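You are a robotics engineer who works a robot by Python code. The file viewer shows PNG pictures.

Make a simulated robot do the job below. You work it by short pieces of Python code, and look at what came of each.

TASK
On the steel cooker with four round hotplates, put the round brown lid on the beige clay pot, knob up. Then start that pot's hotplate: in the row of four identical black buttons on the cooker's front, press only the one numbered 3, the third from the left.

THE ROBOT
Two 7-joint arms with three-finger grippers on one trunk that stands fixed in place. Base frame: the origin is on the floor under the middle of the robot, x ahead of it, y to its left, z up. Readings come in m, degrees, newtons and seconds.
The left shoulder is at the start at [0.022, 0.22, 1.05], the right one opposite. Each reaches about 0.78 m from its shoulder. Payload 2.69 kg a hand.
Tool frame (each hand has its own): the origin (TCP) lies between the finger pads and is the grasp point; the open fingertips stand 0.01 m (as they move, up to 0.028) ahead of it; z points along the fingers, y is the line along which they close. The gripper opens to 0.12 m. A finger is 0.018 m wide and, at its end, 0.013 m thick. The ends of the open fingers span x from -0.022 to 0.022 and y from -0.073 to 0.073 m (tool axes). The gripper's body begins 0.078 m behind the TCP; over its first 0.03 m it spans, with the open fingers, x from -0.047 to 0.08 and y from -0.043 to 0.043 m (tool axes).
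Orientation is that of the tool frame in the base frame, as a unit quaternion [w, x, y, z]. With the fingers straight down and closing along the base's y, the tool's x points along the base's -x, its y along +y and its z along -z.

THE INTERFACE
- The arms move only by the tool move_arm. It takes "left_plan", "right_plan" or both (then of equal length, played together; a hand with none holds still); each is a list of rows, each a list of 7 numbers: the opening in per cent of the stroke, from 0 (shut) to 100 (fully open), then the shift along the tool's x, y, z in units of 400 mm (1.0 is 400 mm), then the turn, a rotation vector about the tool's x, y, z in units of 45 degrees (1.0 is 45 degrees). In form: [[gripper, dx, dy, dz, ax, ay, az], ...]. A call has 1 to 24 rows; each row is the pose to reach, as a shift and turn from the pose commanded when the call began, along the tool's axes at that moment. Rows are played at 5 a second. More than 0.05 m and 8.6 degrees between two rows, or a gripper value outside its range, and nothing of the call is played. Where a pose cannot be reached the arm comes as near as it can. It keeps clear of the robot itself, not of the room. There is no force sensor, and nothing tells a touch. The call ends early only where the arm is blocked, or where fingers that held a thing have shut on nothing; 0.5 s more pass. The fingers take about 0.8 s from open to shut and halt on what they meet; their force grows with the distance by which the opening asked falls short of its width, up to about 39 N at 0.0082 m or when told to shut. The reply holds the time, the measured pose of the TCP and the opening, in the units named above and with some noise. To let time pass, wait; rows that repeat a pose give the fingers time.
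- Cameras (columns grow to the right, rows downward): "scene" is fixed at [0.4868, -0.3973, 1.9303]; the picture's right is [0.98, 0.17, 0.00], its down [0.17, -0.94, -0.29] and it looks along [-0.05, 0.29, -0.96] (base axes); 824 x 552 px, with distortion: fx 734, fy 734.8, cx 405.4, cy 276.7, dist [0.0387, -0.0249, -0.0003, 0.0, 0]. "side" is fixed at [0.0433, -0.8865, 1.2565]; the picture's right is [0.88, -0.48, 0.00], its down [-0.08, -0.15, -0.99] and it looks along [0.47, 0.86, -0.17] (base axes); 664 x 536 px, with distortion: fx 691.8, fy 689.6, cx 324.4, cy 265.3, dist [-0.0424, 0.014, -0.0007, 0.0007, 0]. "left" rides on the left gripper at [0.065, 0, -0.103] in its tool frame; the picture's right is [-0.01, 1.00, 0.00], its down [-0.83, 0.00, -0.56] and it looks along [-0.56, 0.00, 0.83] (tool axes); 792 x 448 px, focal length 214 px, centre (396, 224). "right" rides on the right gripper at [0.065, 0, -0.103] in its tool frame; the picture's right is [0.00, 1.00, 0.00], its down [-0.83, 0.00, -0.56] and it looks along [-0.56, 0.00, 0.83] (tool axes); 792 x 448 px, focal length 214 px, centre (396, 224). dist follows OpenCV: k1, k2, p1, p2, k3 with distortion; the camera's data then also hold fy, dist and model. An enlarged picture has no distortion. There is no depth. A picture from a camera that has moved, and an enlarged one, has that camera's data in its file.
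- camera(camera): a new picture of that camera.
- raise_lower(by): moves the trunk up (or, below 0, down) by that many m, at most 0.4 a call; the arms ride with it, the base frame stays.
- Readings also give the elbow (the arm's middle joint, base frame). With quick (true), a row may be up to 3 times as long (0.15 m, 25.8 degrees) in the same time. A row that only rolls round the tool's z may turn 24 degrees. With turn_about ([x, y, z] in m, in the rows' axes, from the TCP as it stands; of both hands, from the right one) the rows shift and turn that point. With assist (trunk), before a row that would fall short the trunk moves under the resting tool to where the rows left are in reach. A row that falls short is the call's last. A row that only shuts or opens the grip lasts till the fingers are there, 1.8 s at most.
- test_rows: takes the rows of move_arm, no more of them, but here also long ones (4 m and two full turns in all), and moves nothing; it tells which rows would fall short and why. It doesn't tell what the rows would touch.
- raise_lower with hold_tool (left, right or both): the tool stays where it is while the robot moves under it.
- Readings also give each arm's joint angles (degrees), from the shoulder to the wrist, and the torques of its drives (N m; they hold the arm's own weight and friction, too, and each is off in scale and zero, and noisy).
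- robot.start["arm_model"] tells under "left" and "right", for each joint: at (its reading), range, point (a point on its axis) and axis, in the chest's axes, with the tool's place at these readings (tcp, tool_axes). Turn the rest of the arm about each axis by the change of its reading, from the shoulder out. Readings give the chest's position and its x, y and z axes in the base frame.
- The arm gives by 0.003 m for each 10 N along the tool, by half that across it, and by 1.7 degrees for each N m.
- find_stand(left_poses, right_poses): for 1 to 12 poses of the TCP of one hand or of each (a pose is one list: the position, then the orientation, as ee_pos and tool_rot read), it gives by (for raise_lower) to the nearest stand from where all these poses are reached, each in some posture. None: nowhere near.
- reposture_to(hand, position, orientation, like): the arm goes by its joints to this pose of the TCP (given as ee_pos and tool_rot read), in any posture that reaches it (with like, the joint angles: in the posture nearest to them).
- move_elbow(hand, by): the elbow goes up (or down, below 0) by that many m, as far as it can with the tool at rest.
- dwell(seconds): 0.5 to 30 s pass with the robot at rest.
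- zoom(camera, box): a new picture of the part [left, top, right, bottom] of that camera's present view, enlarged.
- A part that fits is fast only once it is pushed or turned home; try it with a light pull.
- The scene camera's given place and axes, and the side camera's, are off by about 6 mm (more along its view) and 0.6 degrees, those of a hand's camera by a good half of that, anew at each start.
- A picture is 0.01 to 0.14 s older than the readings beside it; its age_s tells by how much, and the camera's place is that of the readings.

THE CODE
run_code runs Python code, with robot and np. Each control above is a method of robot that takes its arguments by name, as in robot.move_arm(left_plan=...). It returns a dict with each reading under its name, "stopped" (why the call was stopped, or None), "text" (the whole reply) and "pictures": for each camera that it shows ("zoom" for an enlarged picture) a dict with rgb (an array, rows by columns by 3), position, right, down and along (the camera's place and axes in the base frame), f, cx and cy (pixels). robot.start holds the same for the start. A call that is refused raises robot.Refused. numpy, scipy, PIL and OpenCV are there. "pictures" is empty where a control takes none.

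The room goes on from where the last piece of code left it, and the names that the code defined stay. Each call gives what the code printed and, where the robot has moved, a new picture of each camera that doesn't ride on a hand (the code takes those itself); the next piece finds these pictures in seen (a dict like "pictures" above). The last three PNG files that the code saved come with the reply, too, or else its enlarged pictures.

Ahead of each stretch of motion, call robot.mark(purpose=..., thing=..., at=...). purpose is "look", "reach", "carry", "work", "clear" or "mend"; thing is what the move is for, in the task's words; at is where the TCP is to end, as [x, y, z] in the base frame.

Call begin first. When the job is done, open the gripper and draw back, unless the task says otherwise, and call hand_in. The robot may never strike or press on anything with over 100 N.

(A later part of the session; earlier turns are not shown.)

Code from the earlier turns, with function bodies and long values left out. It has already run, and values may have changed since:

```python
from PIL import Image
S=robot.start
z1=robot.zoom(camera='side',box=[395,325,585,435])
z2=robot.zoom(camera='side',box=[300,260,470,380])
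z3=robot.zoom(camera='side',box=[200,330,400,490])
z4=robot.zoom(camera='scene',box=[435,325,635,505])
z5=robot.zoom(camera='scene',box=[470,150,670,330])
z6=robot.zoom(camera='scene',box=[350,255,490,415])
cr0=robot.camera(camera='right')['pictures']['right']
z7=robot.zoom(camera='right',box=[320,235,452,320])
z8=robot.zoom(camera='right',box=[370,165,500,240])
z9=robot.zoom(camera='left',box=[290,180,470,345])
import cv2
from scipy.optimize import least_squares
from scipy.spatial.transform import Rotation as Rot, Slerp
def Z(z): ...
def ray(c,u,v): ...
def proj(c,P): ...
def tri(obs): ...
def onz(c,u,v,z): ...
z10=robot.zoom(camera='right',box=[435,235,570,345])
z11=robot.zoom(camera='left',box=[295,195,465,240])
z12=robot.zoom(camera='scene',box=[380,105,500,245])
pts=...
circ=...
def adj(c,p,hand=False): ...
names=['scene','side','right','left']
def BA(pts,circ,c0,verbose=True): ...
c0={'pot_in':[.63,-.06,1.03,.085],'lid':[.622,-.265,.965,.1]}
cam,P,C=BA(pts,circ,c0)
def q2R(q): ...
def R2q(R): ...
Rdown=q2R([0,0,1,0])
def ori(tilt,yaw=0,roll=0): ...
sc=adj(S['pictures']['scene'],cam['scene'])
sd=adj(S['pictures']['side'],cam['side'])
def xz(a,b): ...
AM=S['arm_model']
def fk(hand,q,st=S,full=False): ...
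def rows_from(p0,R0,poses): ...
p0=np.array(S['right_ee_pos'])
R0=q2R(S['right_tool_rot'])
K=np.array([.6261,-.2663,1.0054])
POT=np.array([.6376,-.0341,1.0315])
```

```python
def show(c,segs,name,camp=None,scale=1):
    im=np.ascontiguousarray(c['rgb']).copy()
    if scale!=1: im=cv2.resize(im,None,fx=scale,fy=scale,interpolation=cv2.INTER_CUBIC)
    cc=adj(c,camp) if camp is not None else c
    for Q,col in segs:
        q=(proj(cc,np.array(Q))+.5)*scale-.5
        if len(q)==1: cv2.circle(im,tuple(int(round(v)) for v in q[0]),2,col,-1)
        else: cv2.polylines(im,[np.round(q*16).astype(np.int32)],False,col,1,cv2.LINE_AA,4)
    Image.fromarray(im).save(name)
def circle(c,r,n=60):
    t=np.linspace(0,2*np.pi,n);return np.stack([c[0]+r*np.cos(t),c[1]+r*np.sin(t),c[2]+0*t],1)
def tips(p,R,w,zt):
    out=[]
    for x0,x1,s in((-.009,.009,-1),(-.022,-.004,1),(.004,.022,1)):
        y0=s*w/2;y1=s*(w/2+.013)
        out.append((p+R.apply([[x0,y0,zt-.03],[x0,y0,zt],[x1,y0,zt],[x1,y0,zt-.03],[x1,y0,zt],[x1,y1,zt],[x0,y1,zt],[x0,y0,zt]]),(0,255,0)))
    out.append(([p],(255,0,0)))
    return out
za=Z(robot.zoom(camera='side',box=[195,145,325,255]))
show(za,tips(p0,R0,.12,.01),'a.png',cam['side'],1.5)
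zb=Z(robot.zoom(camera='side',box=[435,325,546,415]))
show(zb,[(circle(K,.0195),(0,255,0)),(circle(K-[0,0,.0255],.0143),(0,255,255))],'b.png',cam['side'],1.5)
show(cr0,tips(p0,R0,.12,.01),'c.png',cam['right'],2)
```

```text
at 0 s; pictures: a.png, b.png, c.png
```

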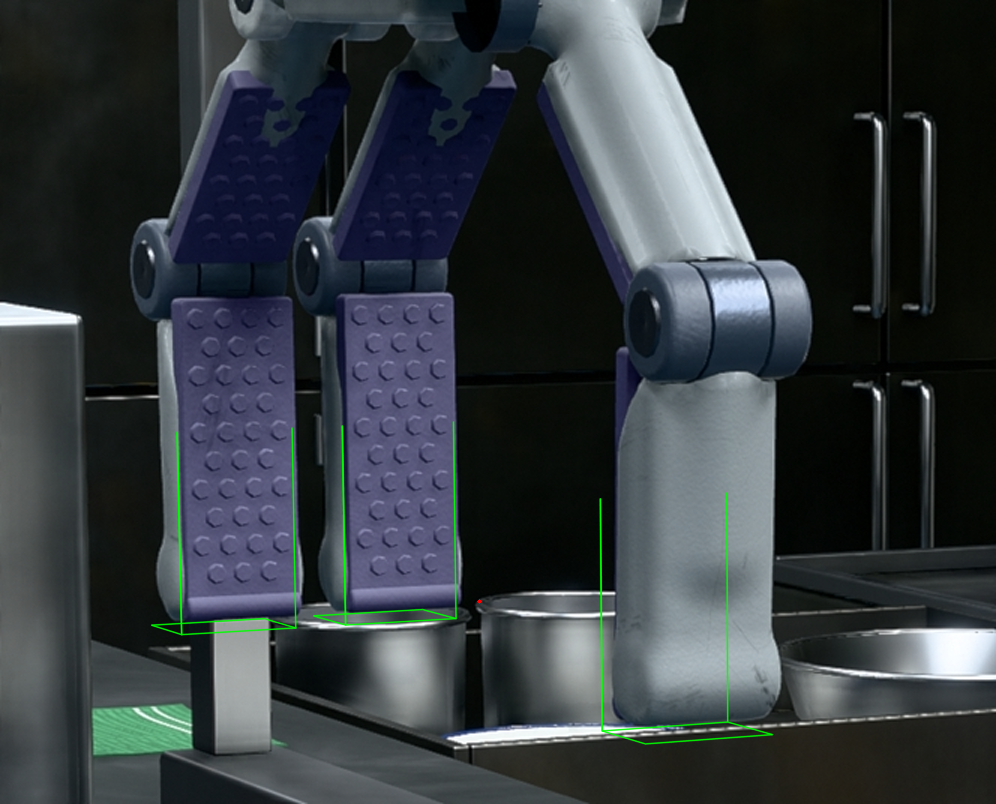

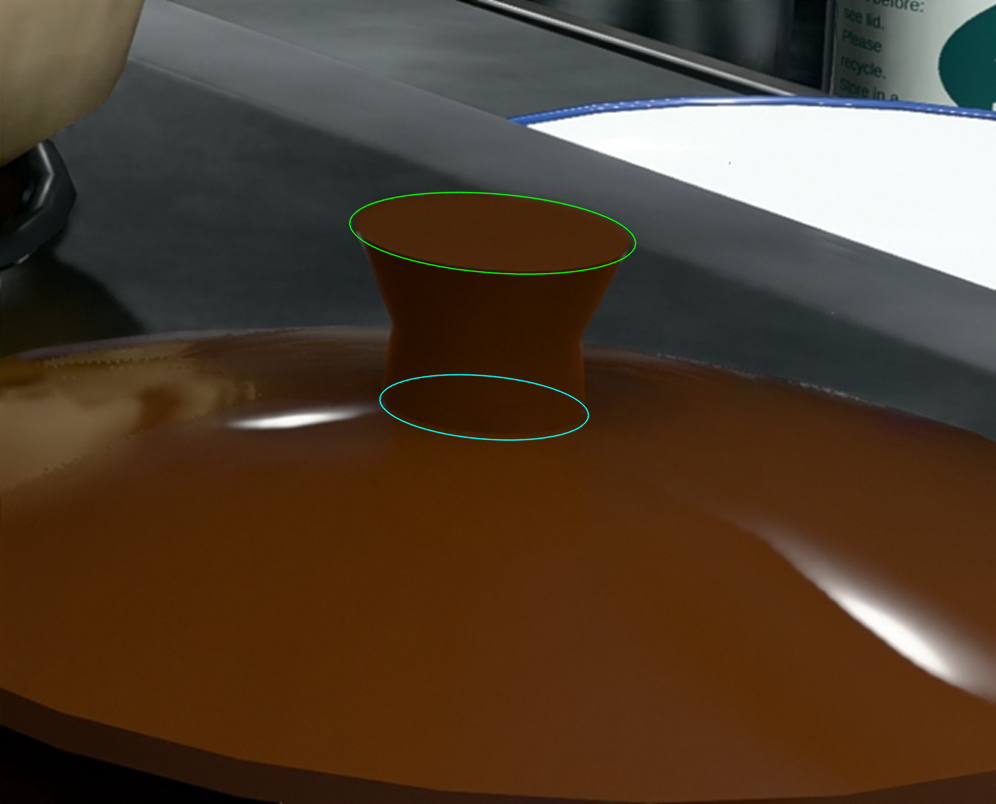

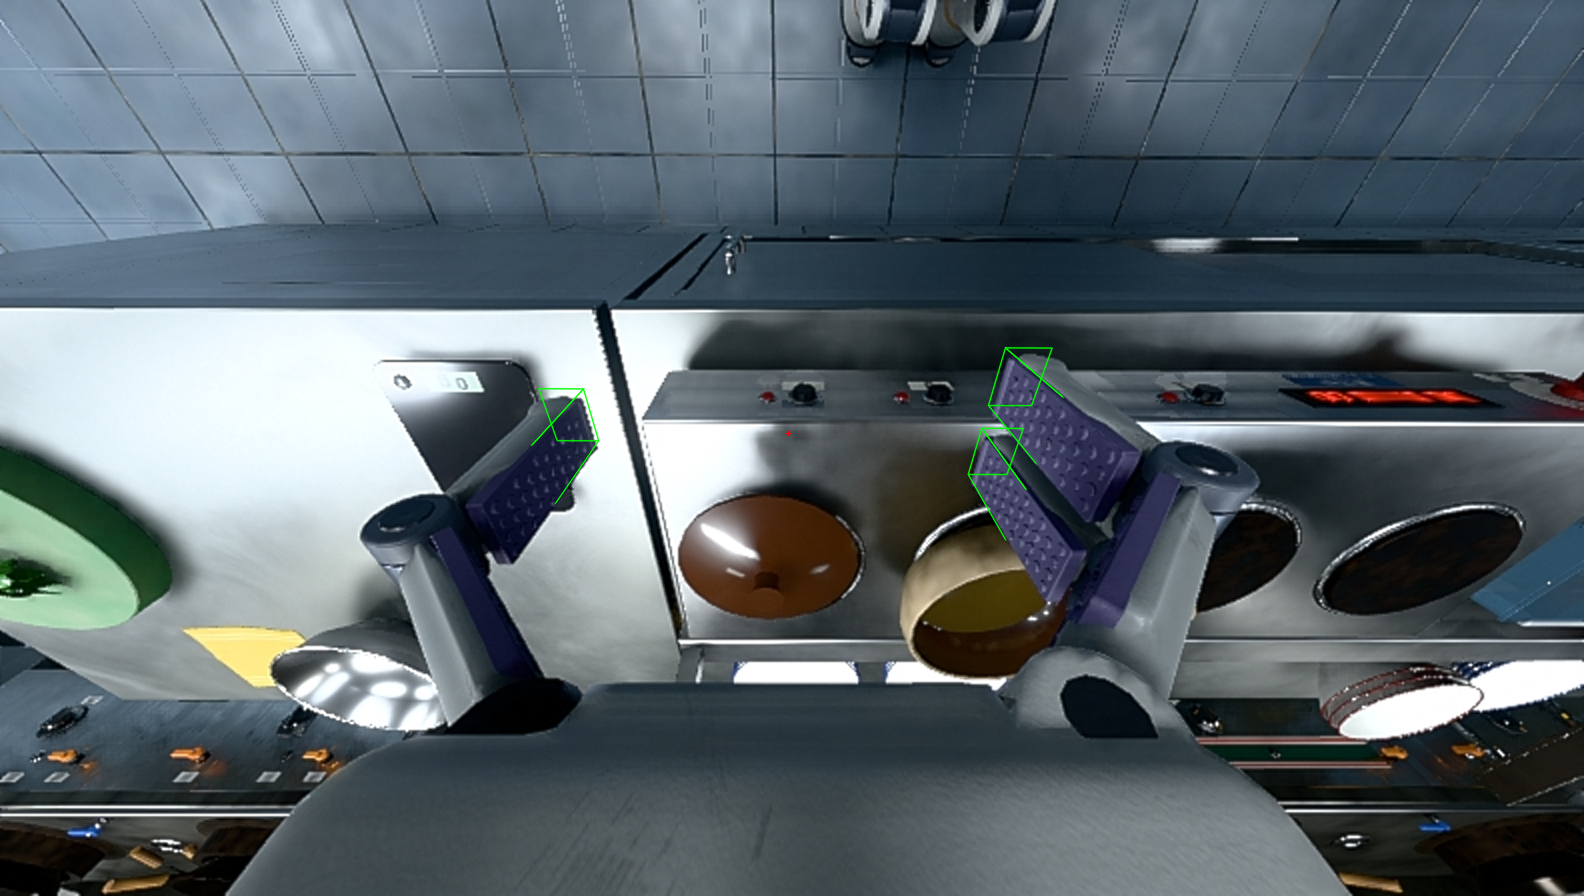

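```python
cmd={'p':p0.copy(),'R':Rdown,'g':100.}
def ease(n):
    s=np.arange(1,n+1)/n; return (1-np.cos(np.pi*s))/2
def bez(ctrl,s):
    P=[np.array(c,float) for c in ctrl]
    while len(P)>1: P=[(1-s)*a+s*b for a,b in zip(P[:-1],P[1:])]
    return P[0]
def path(ctrl,R1,g1,n):
    sl=Slerp([0,1],Rot.concatenate([cmd['R'],R1]))
    return [(cmd['g']+(g1-cmd['g'])*s,bez([cmd['p']]+list(ctrl),s),sl(min(s,1))) for s in ease(n)]
def check(poses):
    L=[(0,cmd['p'],cmd['R'])]+poses
    print('max step',max(np.linalg.norm(a[1]-b[1]) for a,b in zip(L,L[1:])).round(4),max(np.degrees((a[2].inv()*b[2]).magnitude()) for a,b in zip(L,L[1:])).round(1))
    t=robot.test_rows(right_plan=rows_from(cmd['p'],cmd['R'],poses))['text'];print(t);return t.startswith('every')
def play(poses):
    global last
    last=robot.move_arm(right_plan=rows_from(cmd['p'],cmd['R'],poses))
    g,p,R=poses[-1];cmd.update(p=np.array(p),R=R,g=g)
    print(last['text']);print('stopped',last['stopped'],'err mm',((np.array(last['right_ee_pos'])-p)*1000).round(1),'deg',np.degrees((q2R(last['right_tool_rot'])*R.inv()).as_rotvec()).round(2))
    return last
T=42;Ra=ori(T,0);zA=Ra.apply([0,0,1])
G=K-.014*zA
pre=G-.045*zA
poses=path([pre-.10*zA,pre],Ra,55,12)
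if check(poses):
    robot.mark(purpose='reach',thing='round brown lid',at=[float(v) for v in G])
    play(poses)
    print(last['pictures'].keys())
    cr1=robot.camera(camera='right')['pictures']['right']
    p1=np.array(last['right_ee_pos']);R1=q2R(last['right_tool_rot']);w1=last['right_gripper_width']
    ov=tips(p1,R1,w1,.026)+[(circle(K,.0195),(0,255,255)),(circle(K-[0,0,.0255],.0143),(0,255,255)),(circle(C['lid'][:3],C['lid'][3]),(0,255,255))]
    zr1=Z(robot.zoom(camera='right',box=[250,110,550,280]));show(zr1,ov,'a.png',cam['right'],1.5)
    zs1=Z(robot.zoom(camera='side',box=[410,280,540,390]));show(zs1,ov,'b.png',cam['side'],1.5)
    zc1=Z(robot.zoom(camera='scene',box=[440,355,600,480]));show(zc1,ov,'c.png',cam['scene'],1.5)
```

```text
max step 0.0401 5.4
every row is in reach
clock: 2.8
left_ee_pos: [0.2766, 0.053, 1.1736]
left_tool_rot: [0.001, -0.001, 1.0, -0.001]
left_gripper_width: 0.12
left_joint angles: [164.0, 17.3, 81.3, 82.1, -34.4, -106.7, 69.1]
left_joint torques: [7.5, 1.46, 3.08, -3.25, 0.01, -0.13, 0.04]
left_elbow: [0.1714, 0.2793, 1.2948]
right_ee_pos: [0.5869, -0.2652, 1.0505]
right_tool_rot: [0.359, 0.001, 0.933, 0.001]
right_gripper_width: 0.067
right_joint angles: [148.4, 41.5, 54.6, 85.8, -85.5, -56.1, 42.6]
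right_joint torques: [13.8, -2.04, 6.55, -3.11, -0.56, 0.77, 0.06]
right_elbow: [0.2015, -0.3961, 1.2034]
right joints allow a turn about the tool's z of: [130.0, -210.0]
trunk travel left (down, up): [-0.412, 0.025]
chest position: [0.0029, -0.0014, 1.0547]
chest axes: [[0.968, 0.0, -0.2508], [0.0, 1.0, 0.0001], [0.2508, -0.0001, 0.968]]
stopped None err mm [0.3 1.1 1.3] deg [ 0.15 -0.09 -0.07]
dict_keys([])
at 3 s; pictures: scene, side, a.png, b.png, c.png
```

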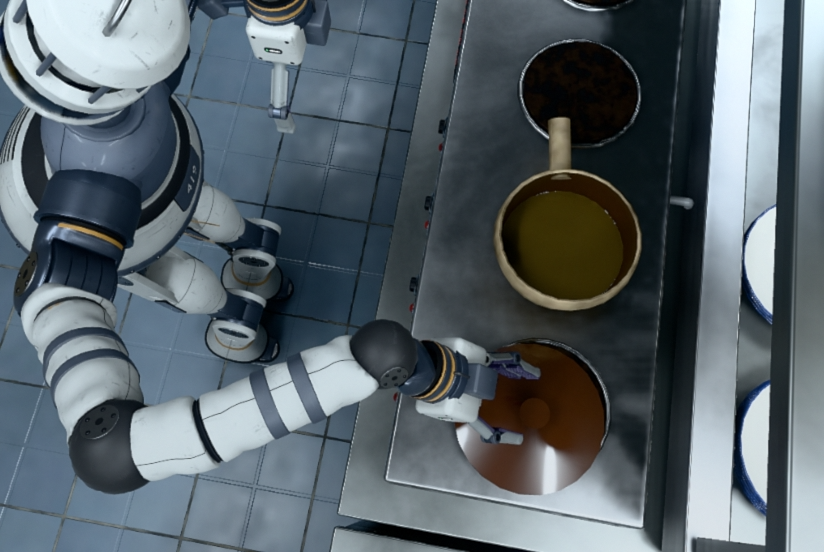

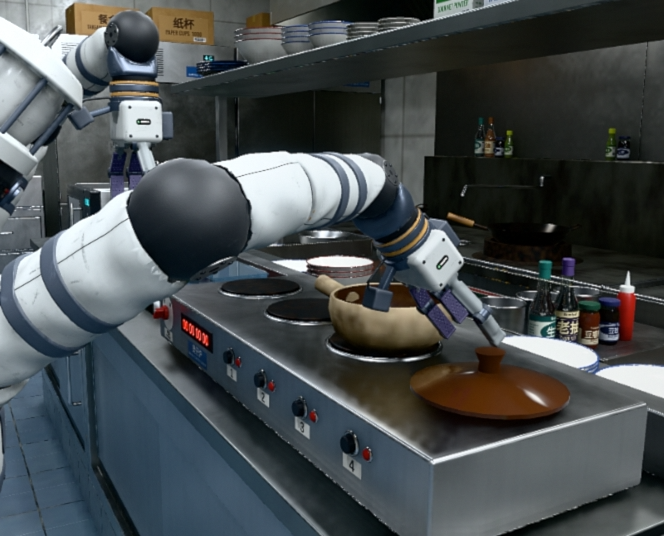

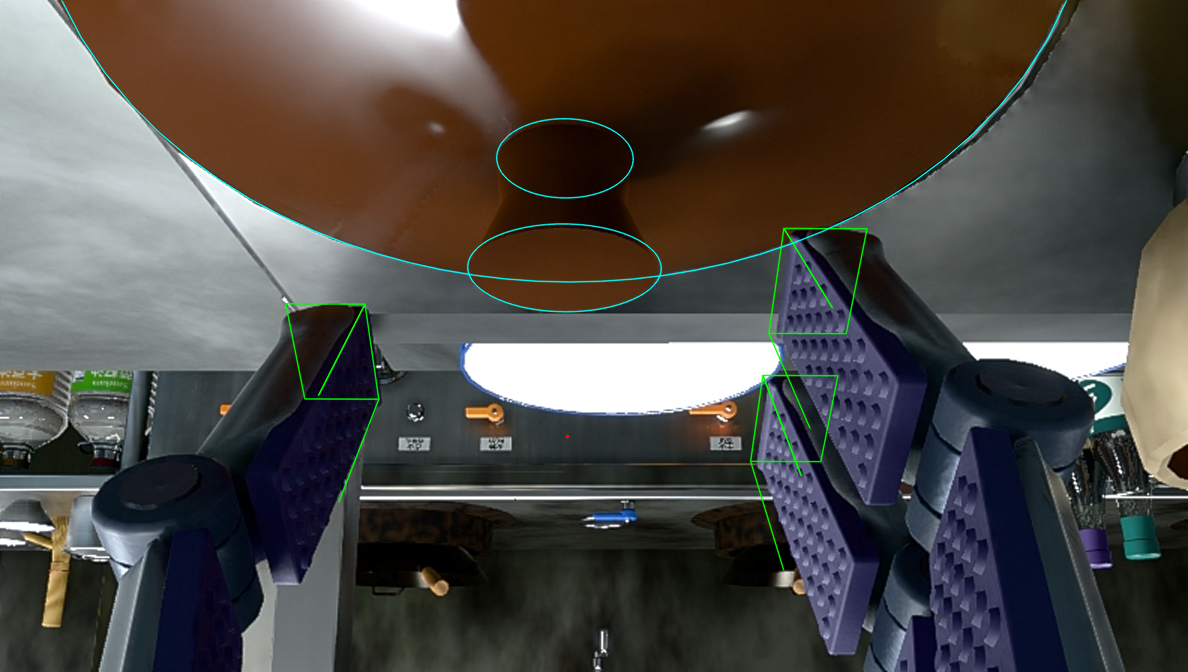

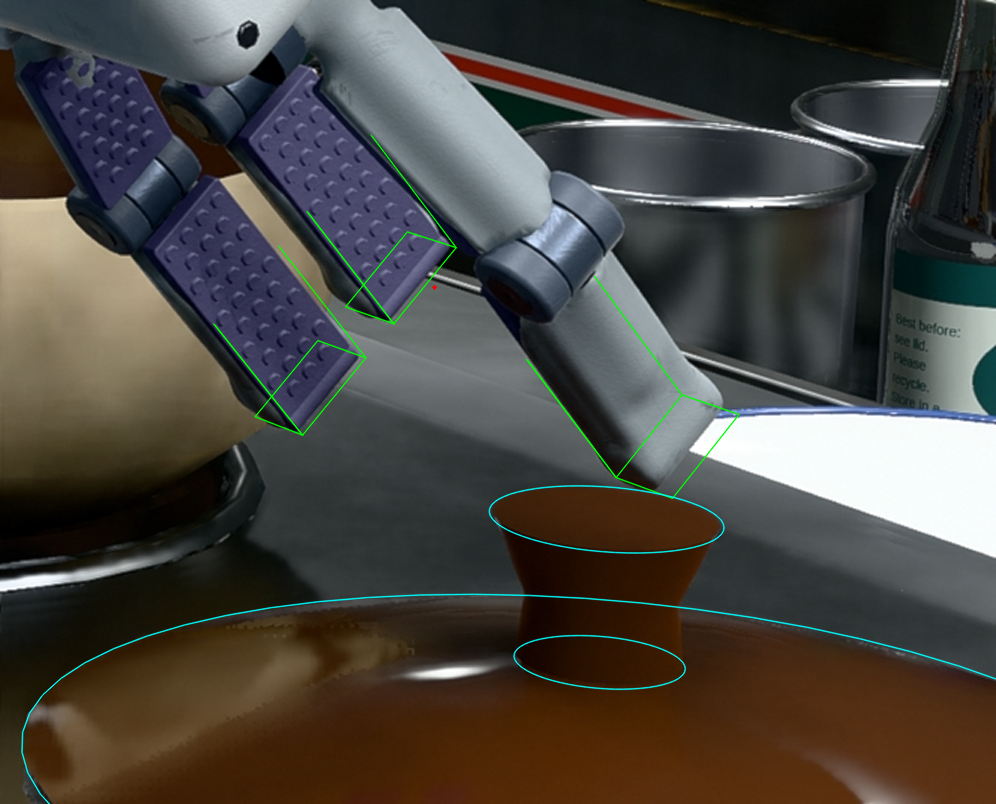

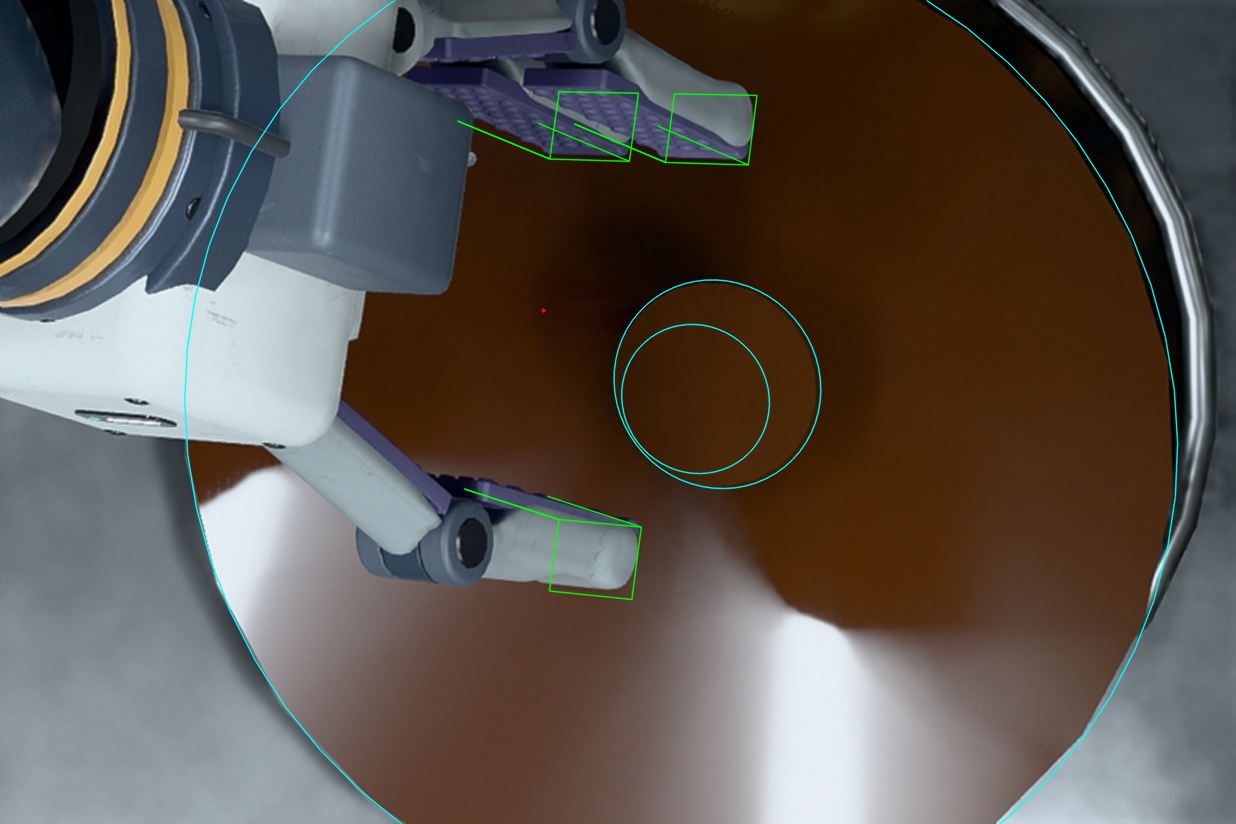

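```python
G=K-.015*zA+[0,-.0008,-.0006]
poses=path([G],Ra,48,5)
poses+=[(0,G,Ra)]
if check(poses):
    robot.mark(purpose='reach',thing='round brown lid',at=[float(v) for v in G])
    play(poses)
    p1=np.array(last['right_ee_pos']);R1=q2R(last['right_tool_rot']);w1=last['right_gripper_width']
    pg,Rg=p1.copy(),R1
    ov=tips(p1,R1,w1,.028)+[(circle(K,.0195),(0,255,255)),(circle(K-[0,0,.0255],.0143),(0,255,255)),(circle(C['lid'][:3],C['lid'][3]),(0,255,255))]
    zr2=Z(robot.zoom(camera='right',box=[150,0,650,280]));show(zr2,ov,'a.png',cam['right'],1.5)
    zs2=Z(robot.zoom(camera='side',box=[400,290,580,430]));show(zs2,ov,'b.png',cam['side'],1.5)
    zc2=Z(robot.zoom(camera='scene',box=[435,325,635,505]));show(zc2,ov,'c.png',cam['scene'],1.5)
```

```text
max step 0.0137 0.0
every row is in reach
clock: 5.1
left_ee_pos: [0.2767, 0.0532, 1.1735]
left_tool_rot: [0.0, -0.001, 1.0, -0.001]
left_gripper_width: 0.12
left_joint angles: [164.0, 17.3, 81.3, 82.1, -34.4, -106.7, 69.1]
left_joint torques: [7.67, 1.51, 3.18, -3.32, 0.0, -0.19, -0.02]
left_elbow: [0.1714, 0.2793, 1.2948]
right_ee_pos: [0.6167, -0.2653, 1.0166]
right_tool_rot: [0.357, 0.0, 0.934, -0.003]
right_gripper_width: 0.0369
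right_joint angles: [142.4, 38.0, 53.5, 79.3, -85.6, -51.2, 40.7]
right_joint torques: [14.31, -1.33, 6.1, -3.7, -0.58, 0.57, 0.1]
right_elbow: [0.225, -0.3823, 1.1853]
right joints allow a turn about the tool's z of: [130.0, -210.0]
trunk travel left (down, up): [-0.412, 0.025]
chest position: [0.0029, -0.0012, 1.0546]
chest axes: [[0.968, 0.0, -0.2509], [0.0, 1.0, -0.0001], [0.2509, 0.0001, 0.968]]
stopped None err mm [0.6 1.8 0.7] deg [-0.32  0.16 -0.12]
at 5 s; pictures: scene, side, a.png, b.png, c.png
```

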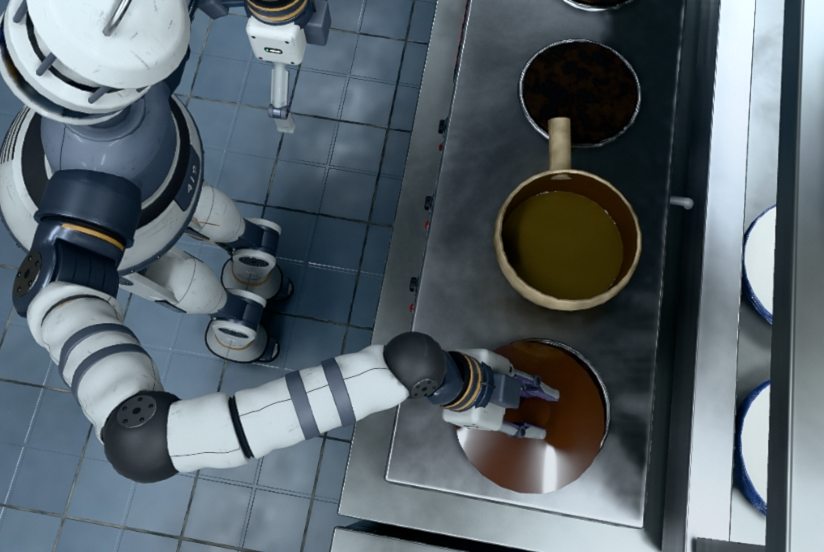

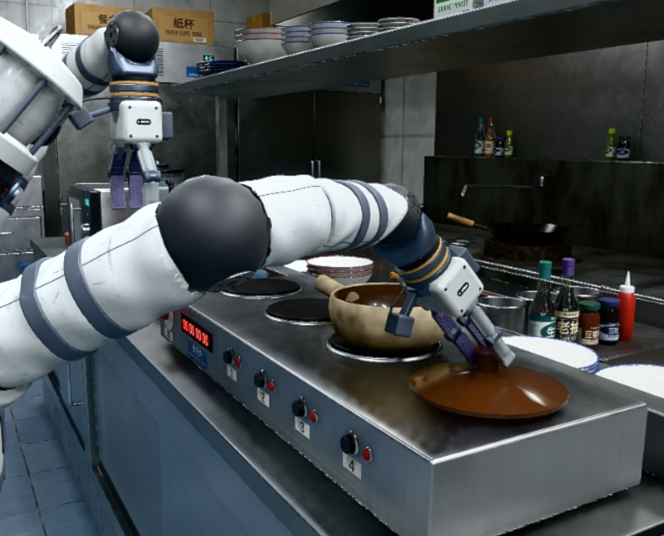

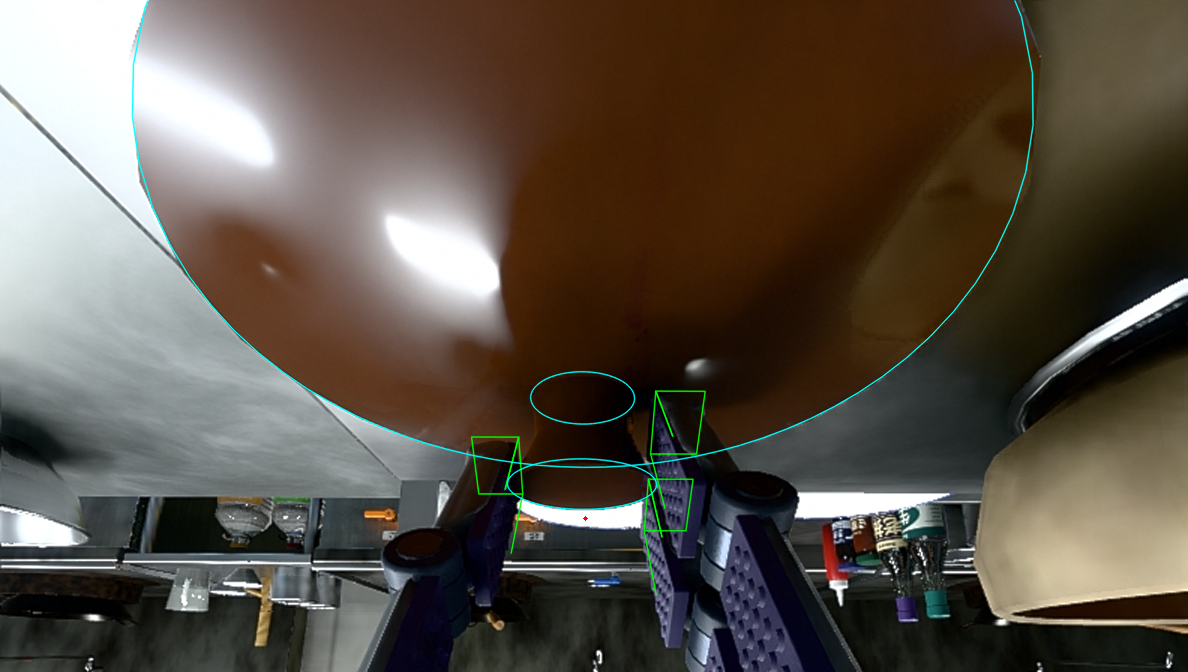

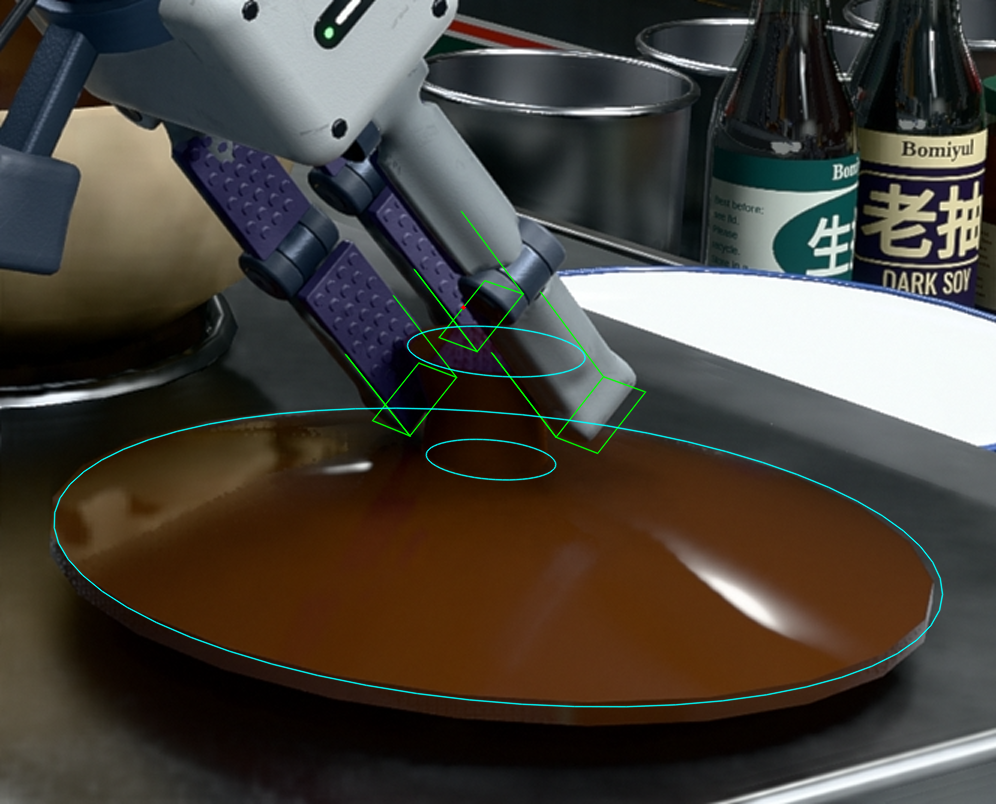

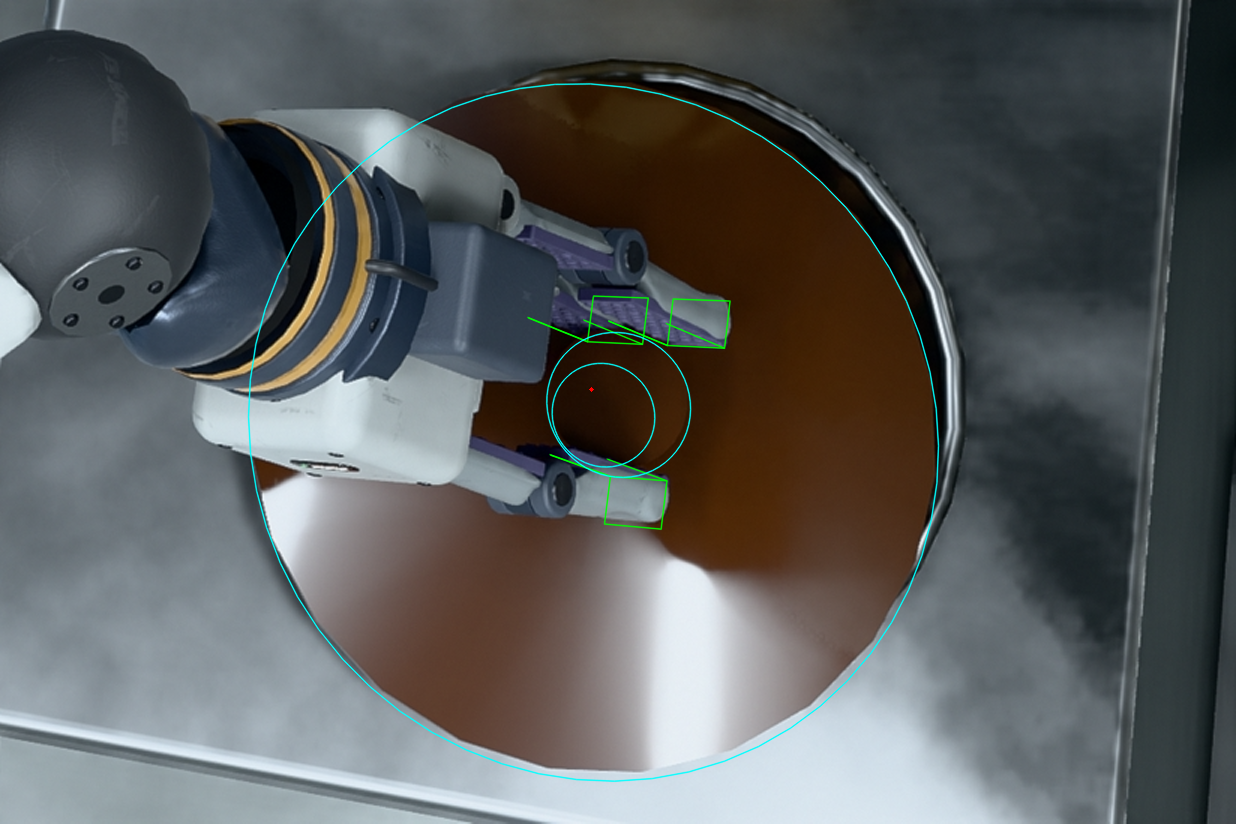

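```python
Kt=Rg.inv().apply(K+[0,.001,0]-pg); Nt=Rg.inv().apply([0,0,1])
up=G+[0,.022,.108]
poses=path([G+[0,0,.085],up],ori(T,2),0,7)
if check(poses):
    robot.mark(purpose='carry',thing='round brown lid',at=[.628,-.037,1.092])
    play(poses)
    p1=np.array(last['right_ee_pos']);R1=q2R(last['right_tool_rot']);w1=last['right_gripper_width']
    K1=p1+R1.apply(Kt)
    ov=tips(p1,R1,w1,.028)+[(circle(K1,.0195),(0,255,255)),(circle(K1-[0,0,.045],C['lid'][3]),(0,255,255)),(circle(POT,.0885),(255,255,0))]
    zr2=robot.camera(camera='right')['pictures']['right'];show(zr2,ov,'a.png',cam['right'],1.5)
    zs2=Z(robot.zoom(camera='side',box=[385,220,585,370]));show(zs2,ov,'b.png',cam['side'],1.5)
    zc2=Z(robot.zoom(camera='scene',box=[445,280,665,480]));show(zc2,ov,'c.png',cam['scene'],1.5)
```

```text
max step 0.027 0.4
every row is in reach
clock: 6.8
left_ee_pos: [0.2768, 0.053, 1.1735]
left_tool_rot: [0.0, -0.001, 1.0, 0.0]
left_gripper_width: 0.12
left_joint angles: [163.6, 17.4, 81.1, 82.3, -34.4, -106.4, 69.0]
left_joint torques: [7.62, 2.06, 3.17, -3.39, -0.03, -0.07, -0.02]
left_elbow: [0.17, 0.2813, 1.2962]
right_ee_pos: [0.6165, -0.2442, 1.1238]
right_tool_rot: [0.358, -0.016, 0.934, 0.006]
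right_gripper_width: 0.0369
right_joint angles: [146.4, 30.5, 60.8, 63.3, -74.4, -63.8, 27.5]
right_joint torques: [16.19, -1.63, 6.12, -3.98, -0.53, 1.16, 0.03]
right_elbow: [0.2266, -0.3468, 1.2188]
right joints allow a turn about the tool's z of: [150.0, -200.0]
trunk travel left (down, up): [-0.412, 0.025]
chest position: [0.0033, 0.0005, 1.0564]
chest axes: [[0.9695, 0.0, -0.2452], [0.0, 1.0, 0.0], [0.2452, 0.0, 0.9695]]
stopped None err mm [ 0.4  0.9 -0.1] deg [-0.02  0.06 -0.04]
at 7 s; pictures: scene, side, a.png, b.png, c.png
```

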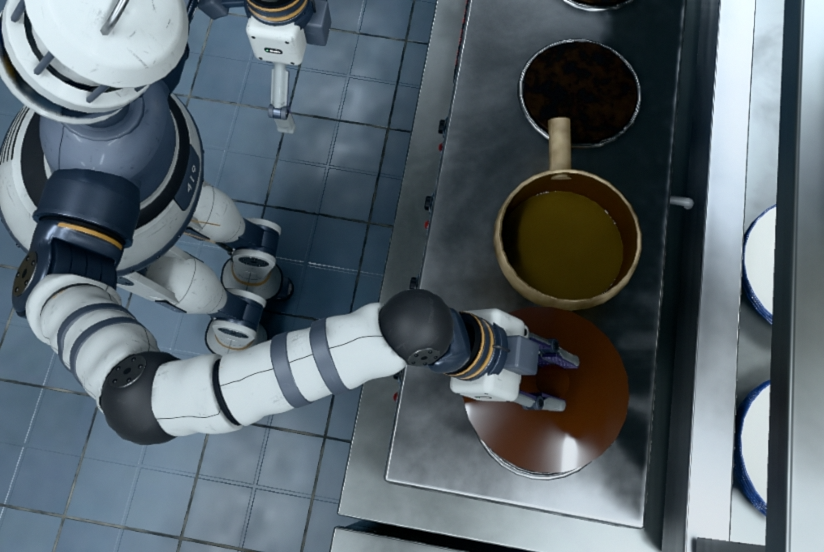

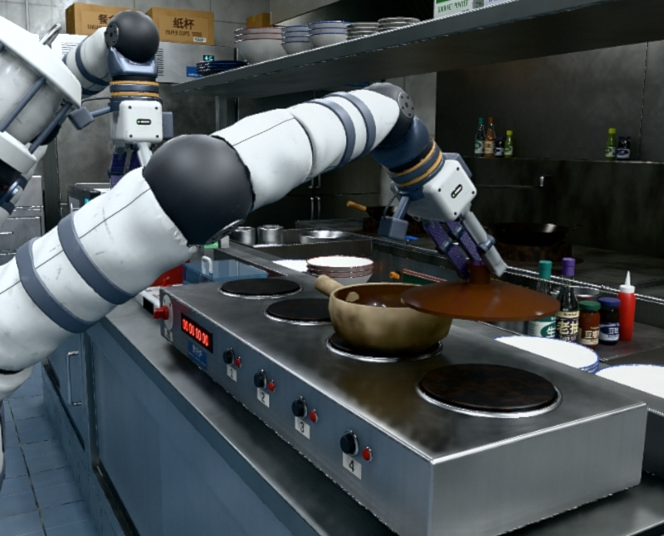

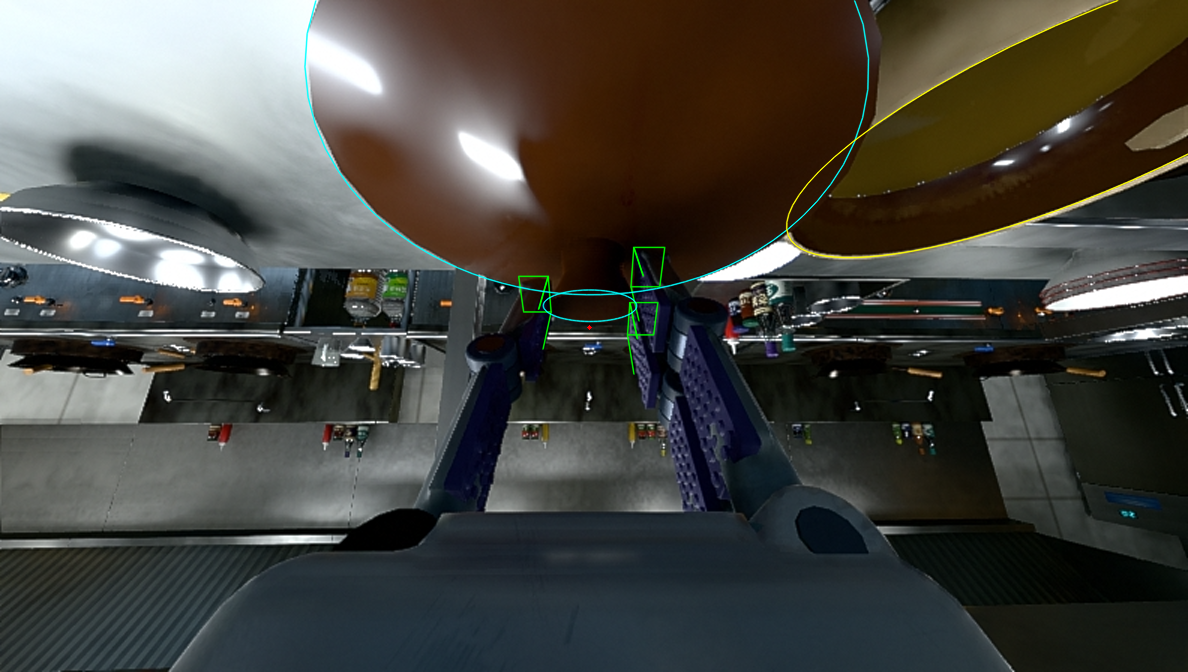

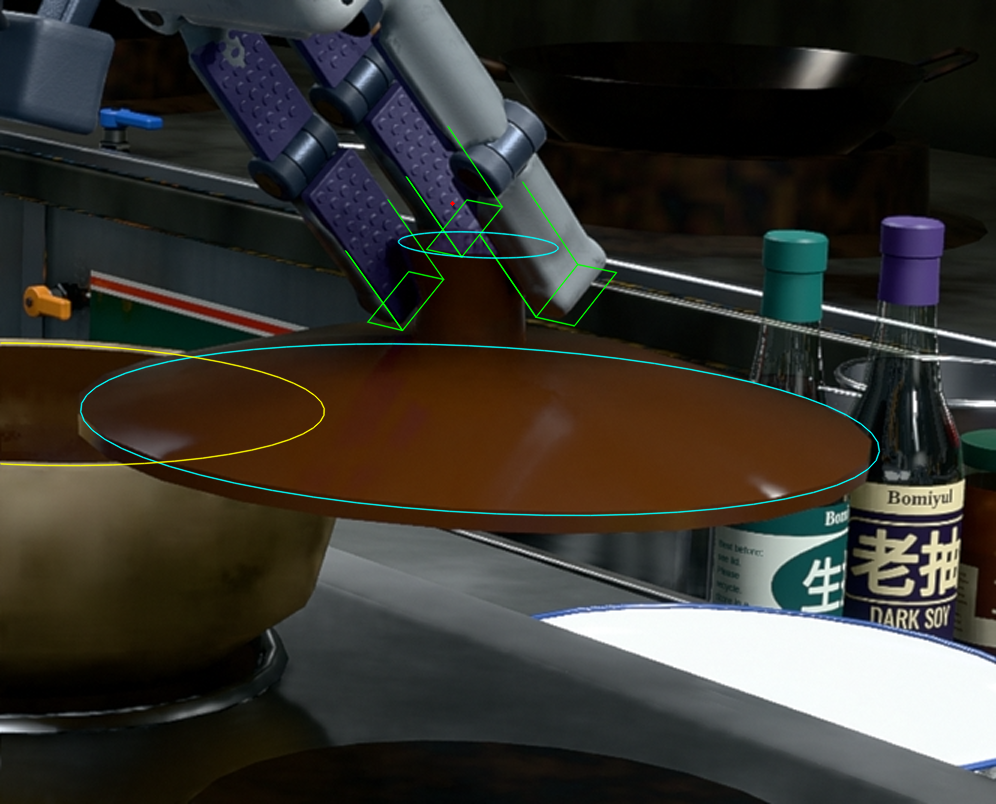

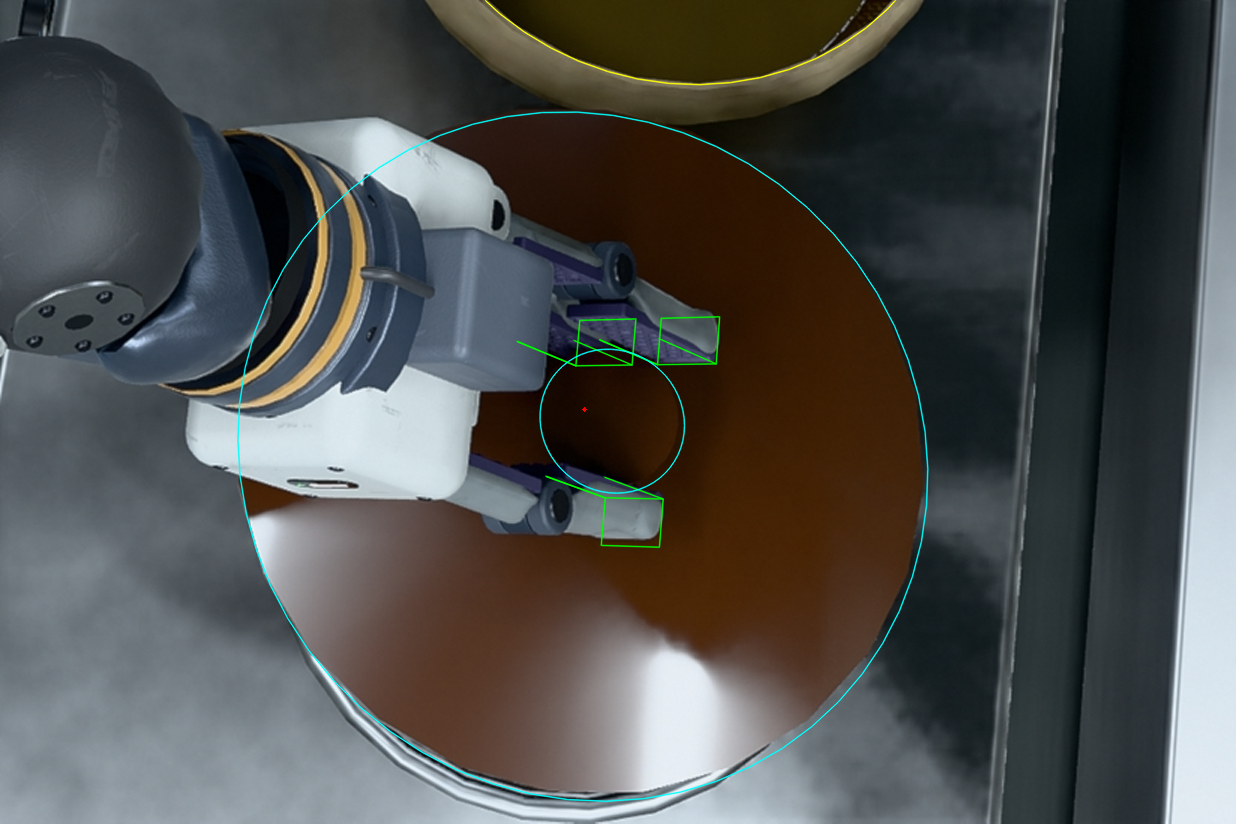

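```python
Kt=R1.inv().apply(K1+[-.001,.001,0]-p1)
print('hotplate4 top', tri([(sd,488,384),(adj(Z(z4),cam['scene']),418,255)]))
Rb=ori(T,17)
bias=np.array([.0004,.0009,0])
over=POT+[0,0,.072]-Rb.apply(Kt)-bias
poses=path([over+[0,-.03,.008],over],Rb,0,10)
if check(poses):
    play(poses)
    p1=np.array(last['right_ee_pos']);R1=q2R(last['right_tool_rot']);w1=last['right_gripper_width']
    K1=p1+R1.apply(Kt);print(K1)
    ov=[(circle(K1,.0195),(0,255,255)),(circle(K1-[0,0,.045],C['lid'][3]),(0,255,255)),(circle(POT,.0885),(255,255,0))]
    zl3=Z(robot.zoom(camera='left',box=[280,265,450,355]));show(zl3,ov,'a.png',cam['left'],1.5)
    zs3=Z(robot.zoom(camera='side',box=[305,225,475,365]));show(zs3,ov,'b.png',cam['side'],1.5)
    zc3=Z(robot.zoom(camera='scene',box=[470,135,670,325]));show(zc3,ov,'c.png',cam['scene'],1.5)
```

```text
hotplate4 top (array([ 0.6359, -0.2537,  0.9569]), [0.001, 0.001])
max step 0.0381 2.3
every row is in reach
clock: 9.2
left_ee_pos: [0.2769, 0.0531, 1.1735]
left_tool_rot: [0.0, -0.001, 1.0, -0.001]
left_gripper_width: 0.12
left_joint angles: [163.8, 17.4, 81.2, 82.3, -34.4, -106.5, 69.0]
left_joint torques: [7.59, 1.49, 3.59, -3.37, 0.02, -0.12, -0.03]
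left_elbow: [0.17, 0.2801, 1.2966]
right_ee_pos: [0.6297, -0.0389, 1.1151]
right_tool_rot: [0.355, -0.137, 0.923, 0.052]
right_gripper_width: 0.0369
right_joint angles: [138.7, 5.9, 68.8, 46.6, -69.9, -62.8, 23.4]
right_joint torques: [17.47, 3.25, 4.96, -4.32, -0.34, 1.12, -0.03]
right_elbow: [0.2721, -0.2243, 1.2082]
right joints allow a turn about the tool's z of: [150.0, -190.0]
trunk travel left (down, up): [-0.412, 0.025]
chest position: [0.0035, -0.0003, 1.0559]
chest axes: [[0.9688, 0.0, -0.2479], [0.0, 1.0, 0.0], [0.2479, 0.0, 0.9688]]
stopped None err mm [ 0.3 -0.4  0.4] deg [-0.05 -0.08 -0.14]
[ 0.63749512 -0.03538631  1.10393449]
at 9 s; pictures: scene, side, a.png, b.png, c.png
```

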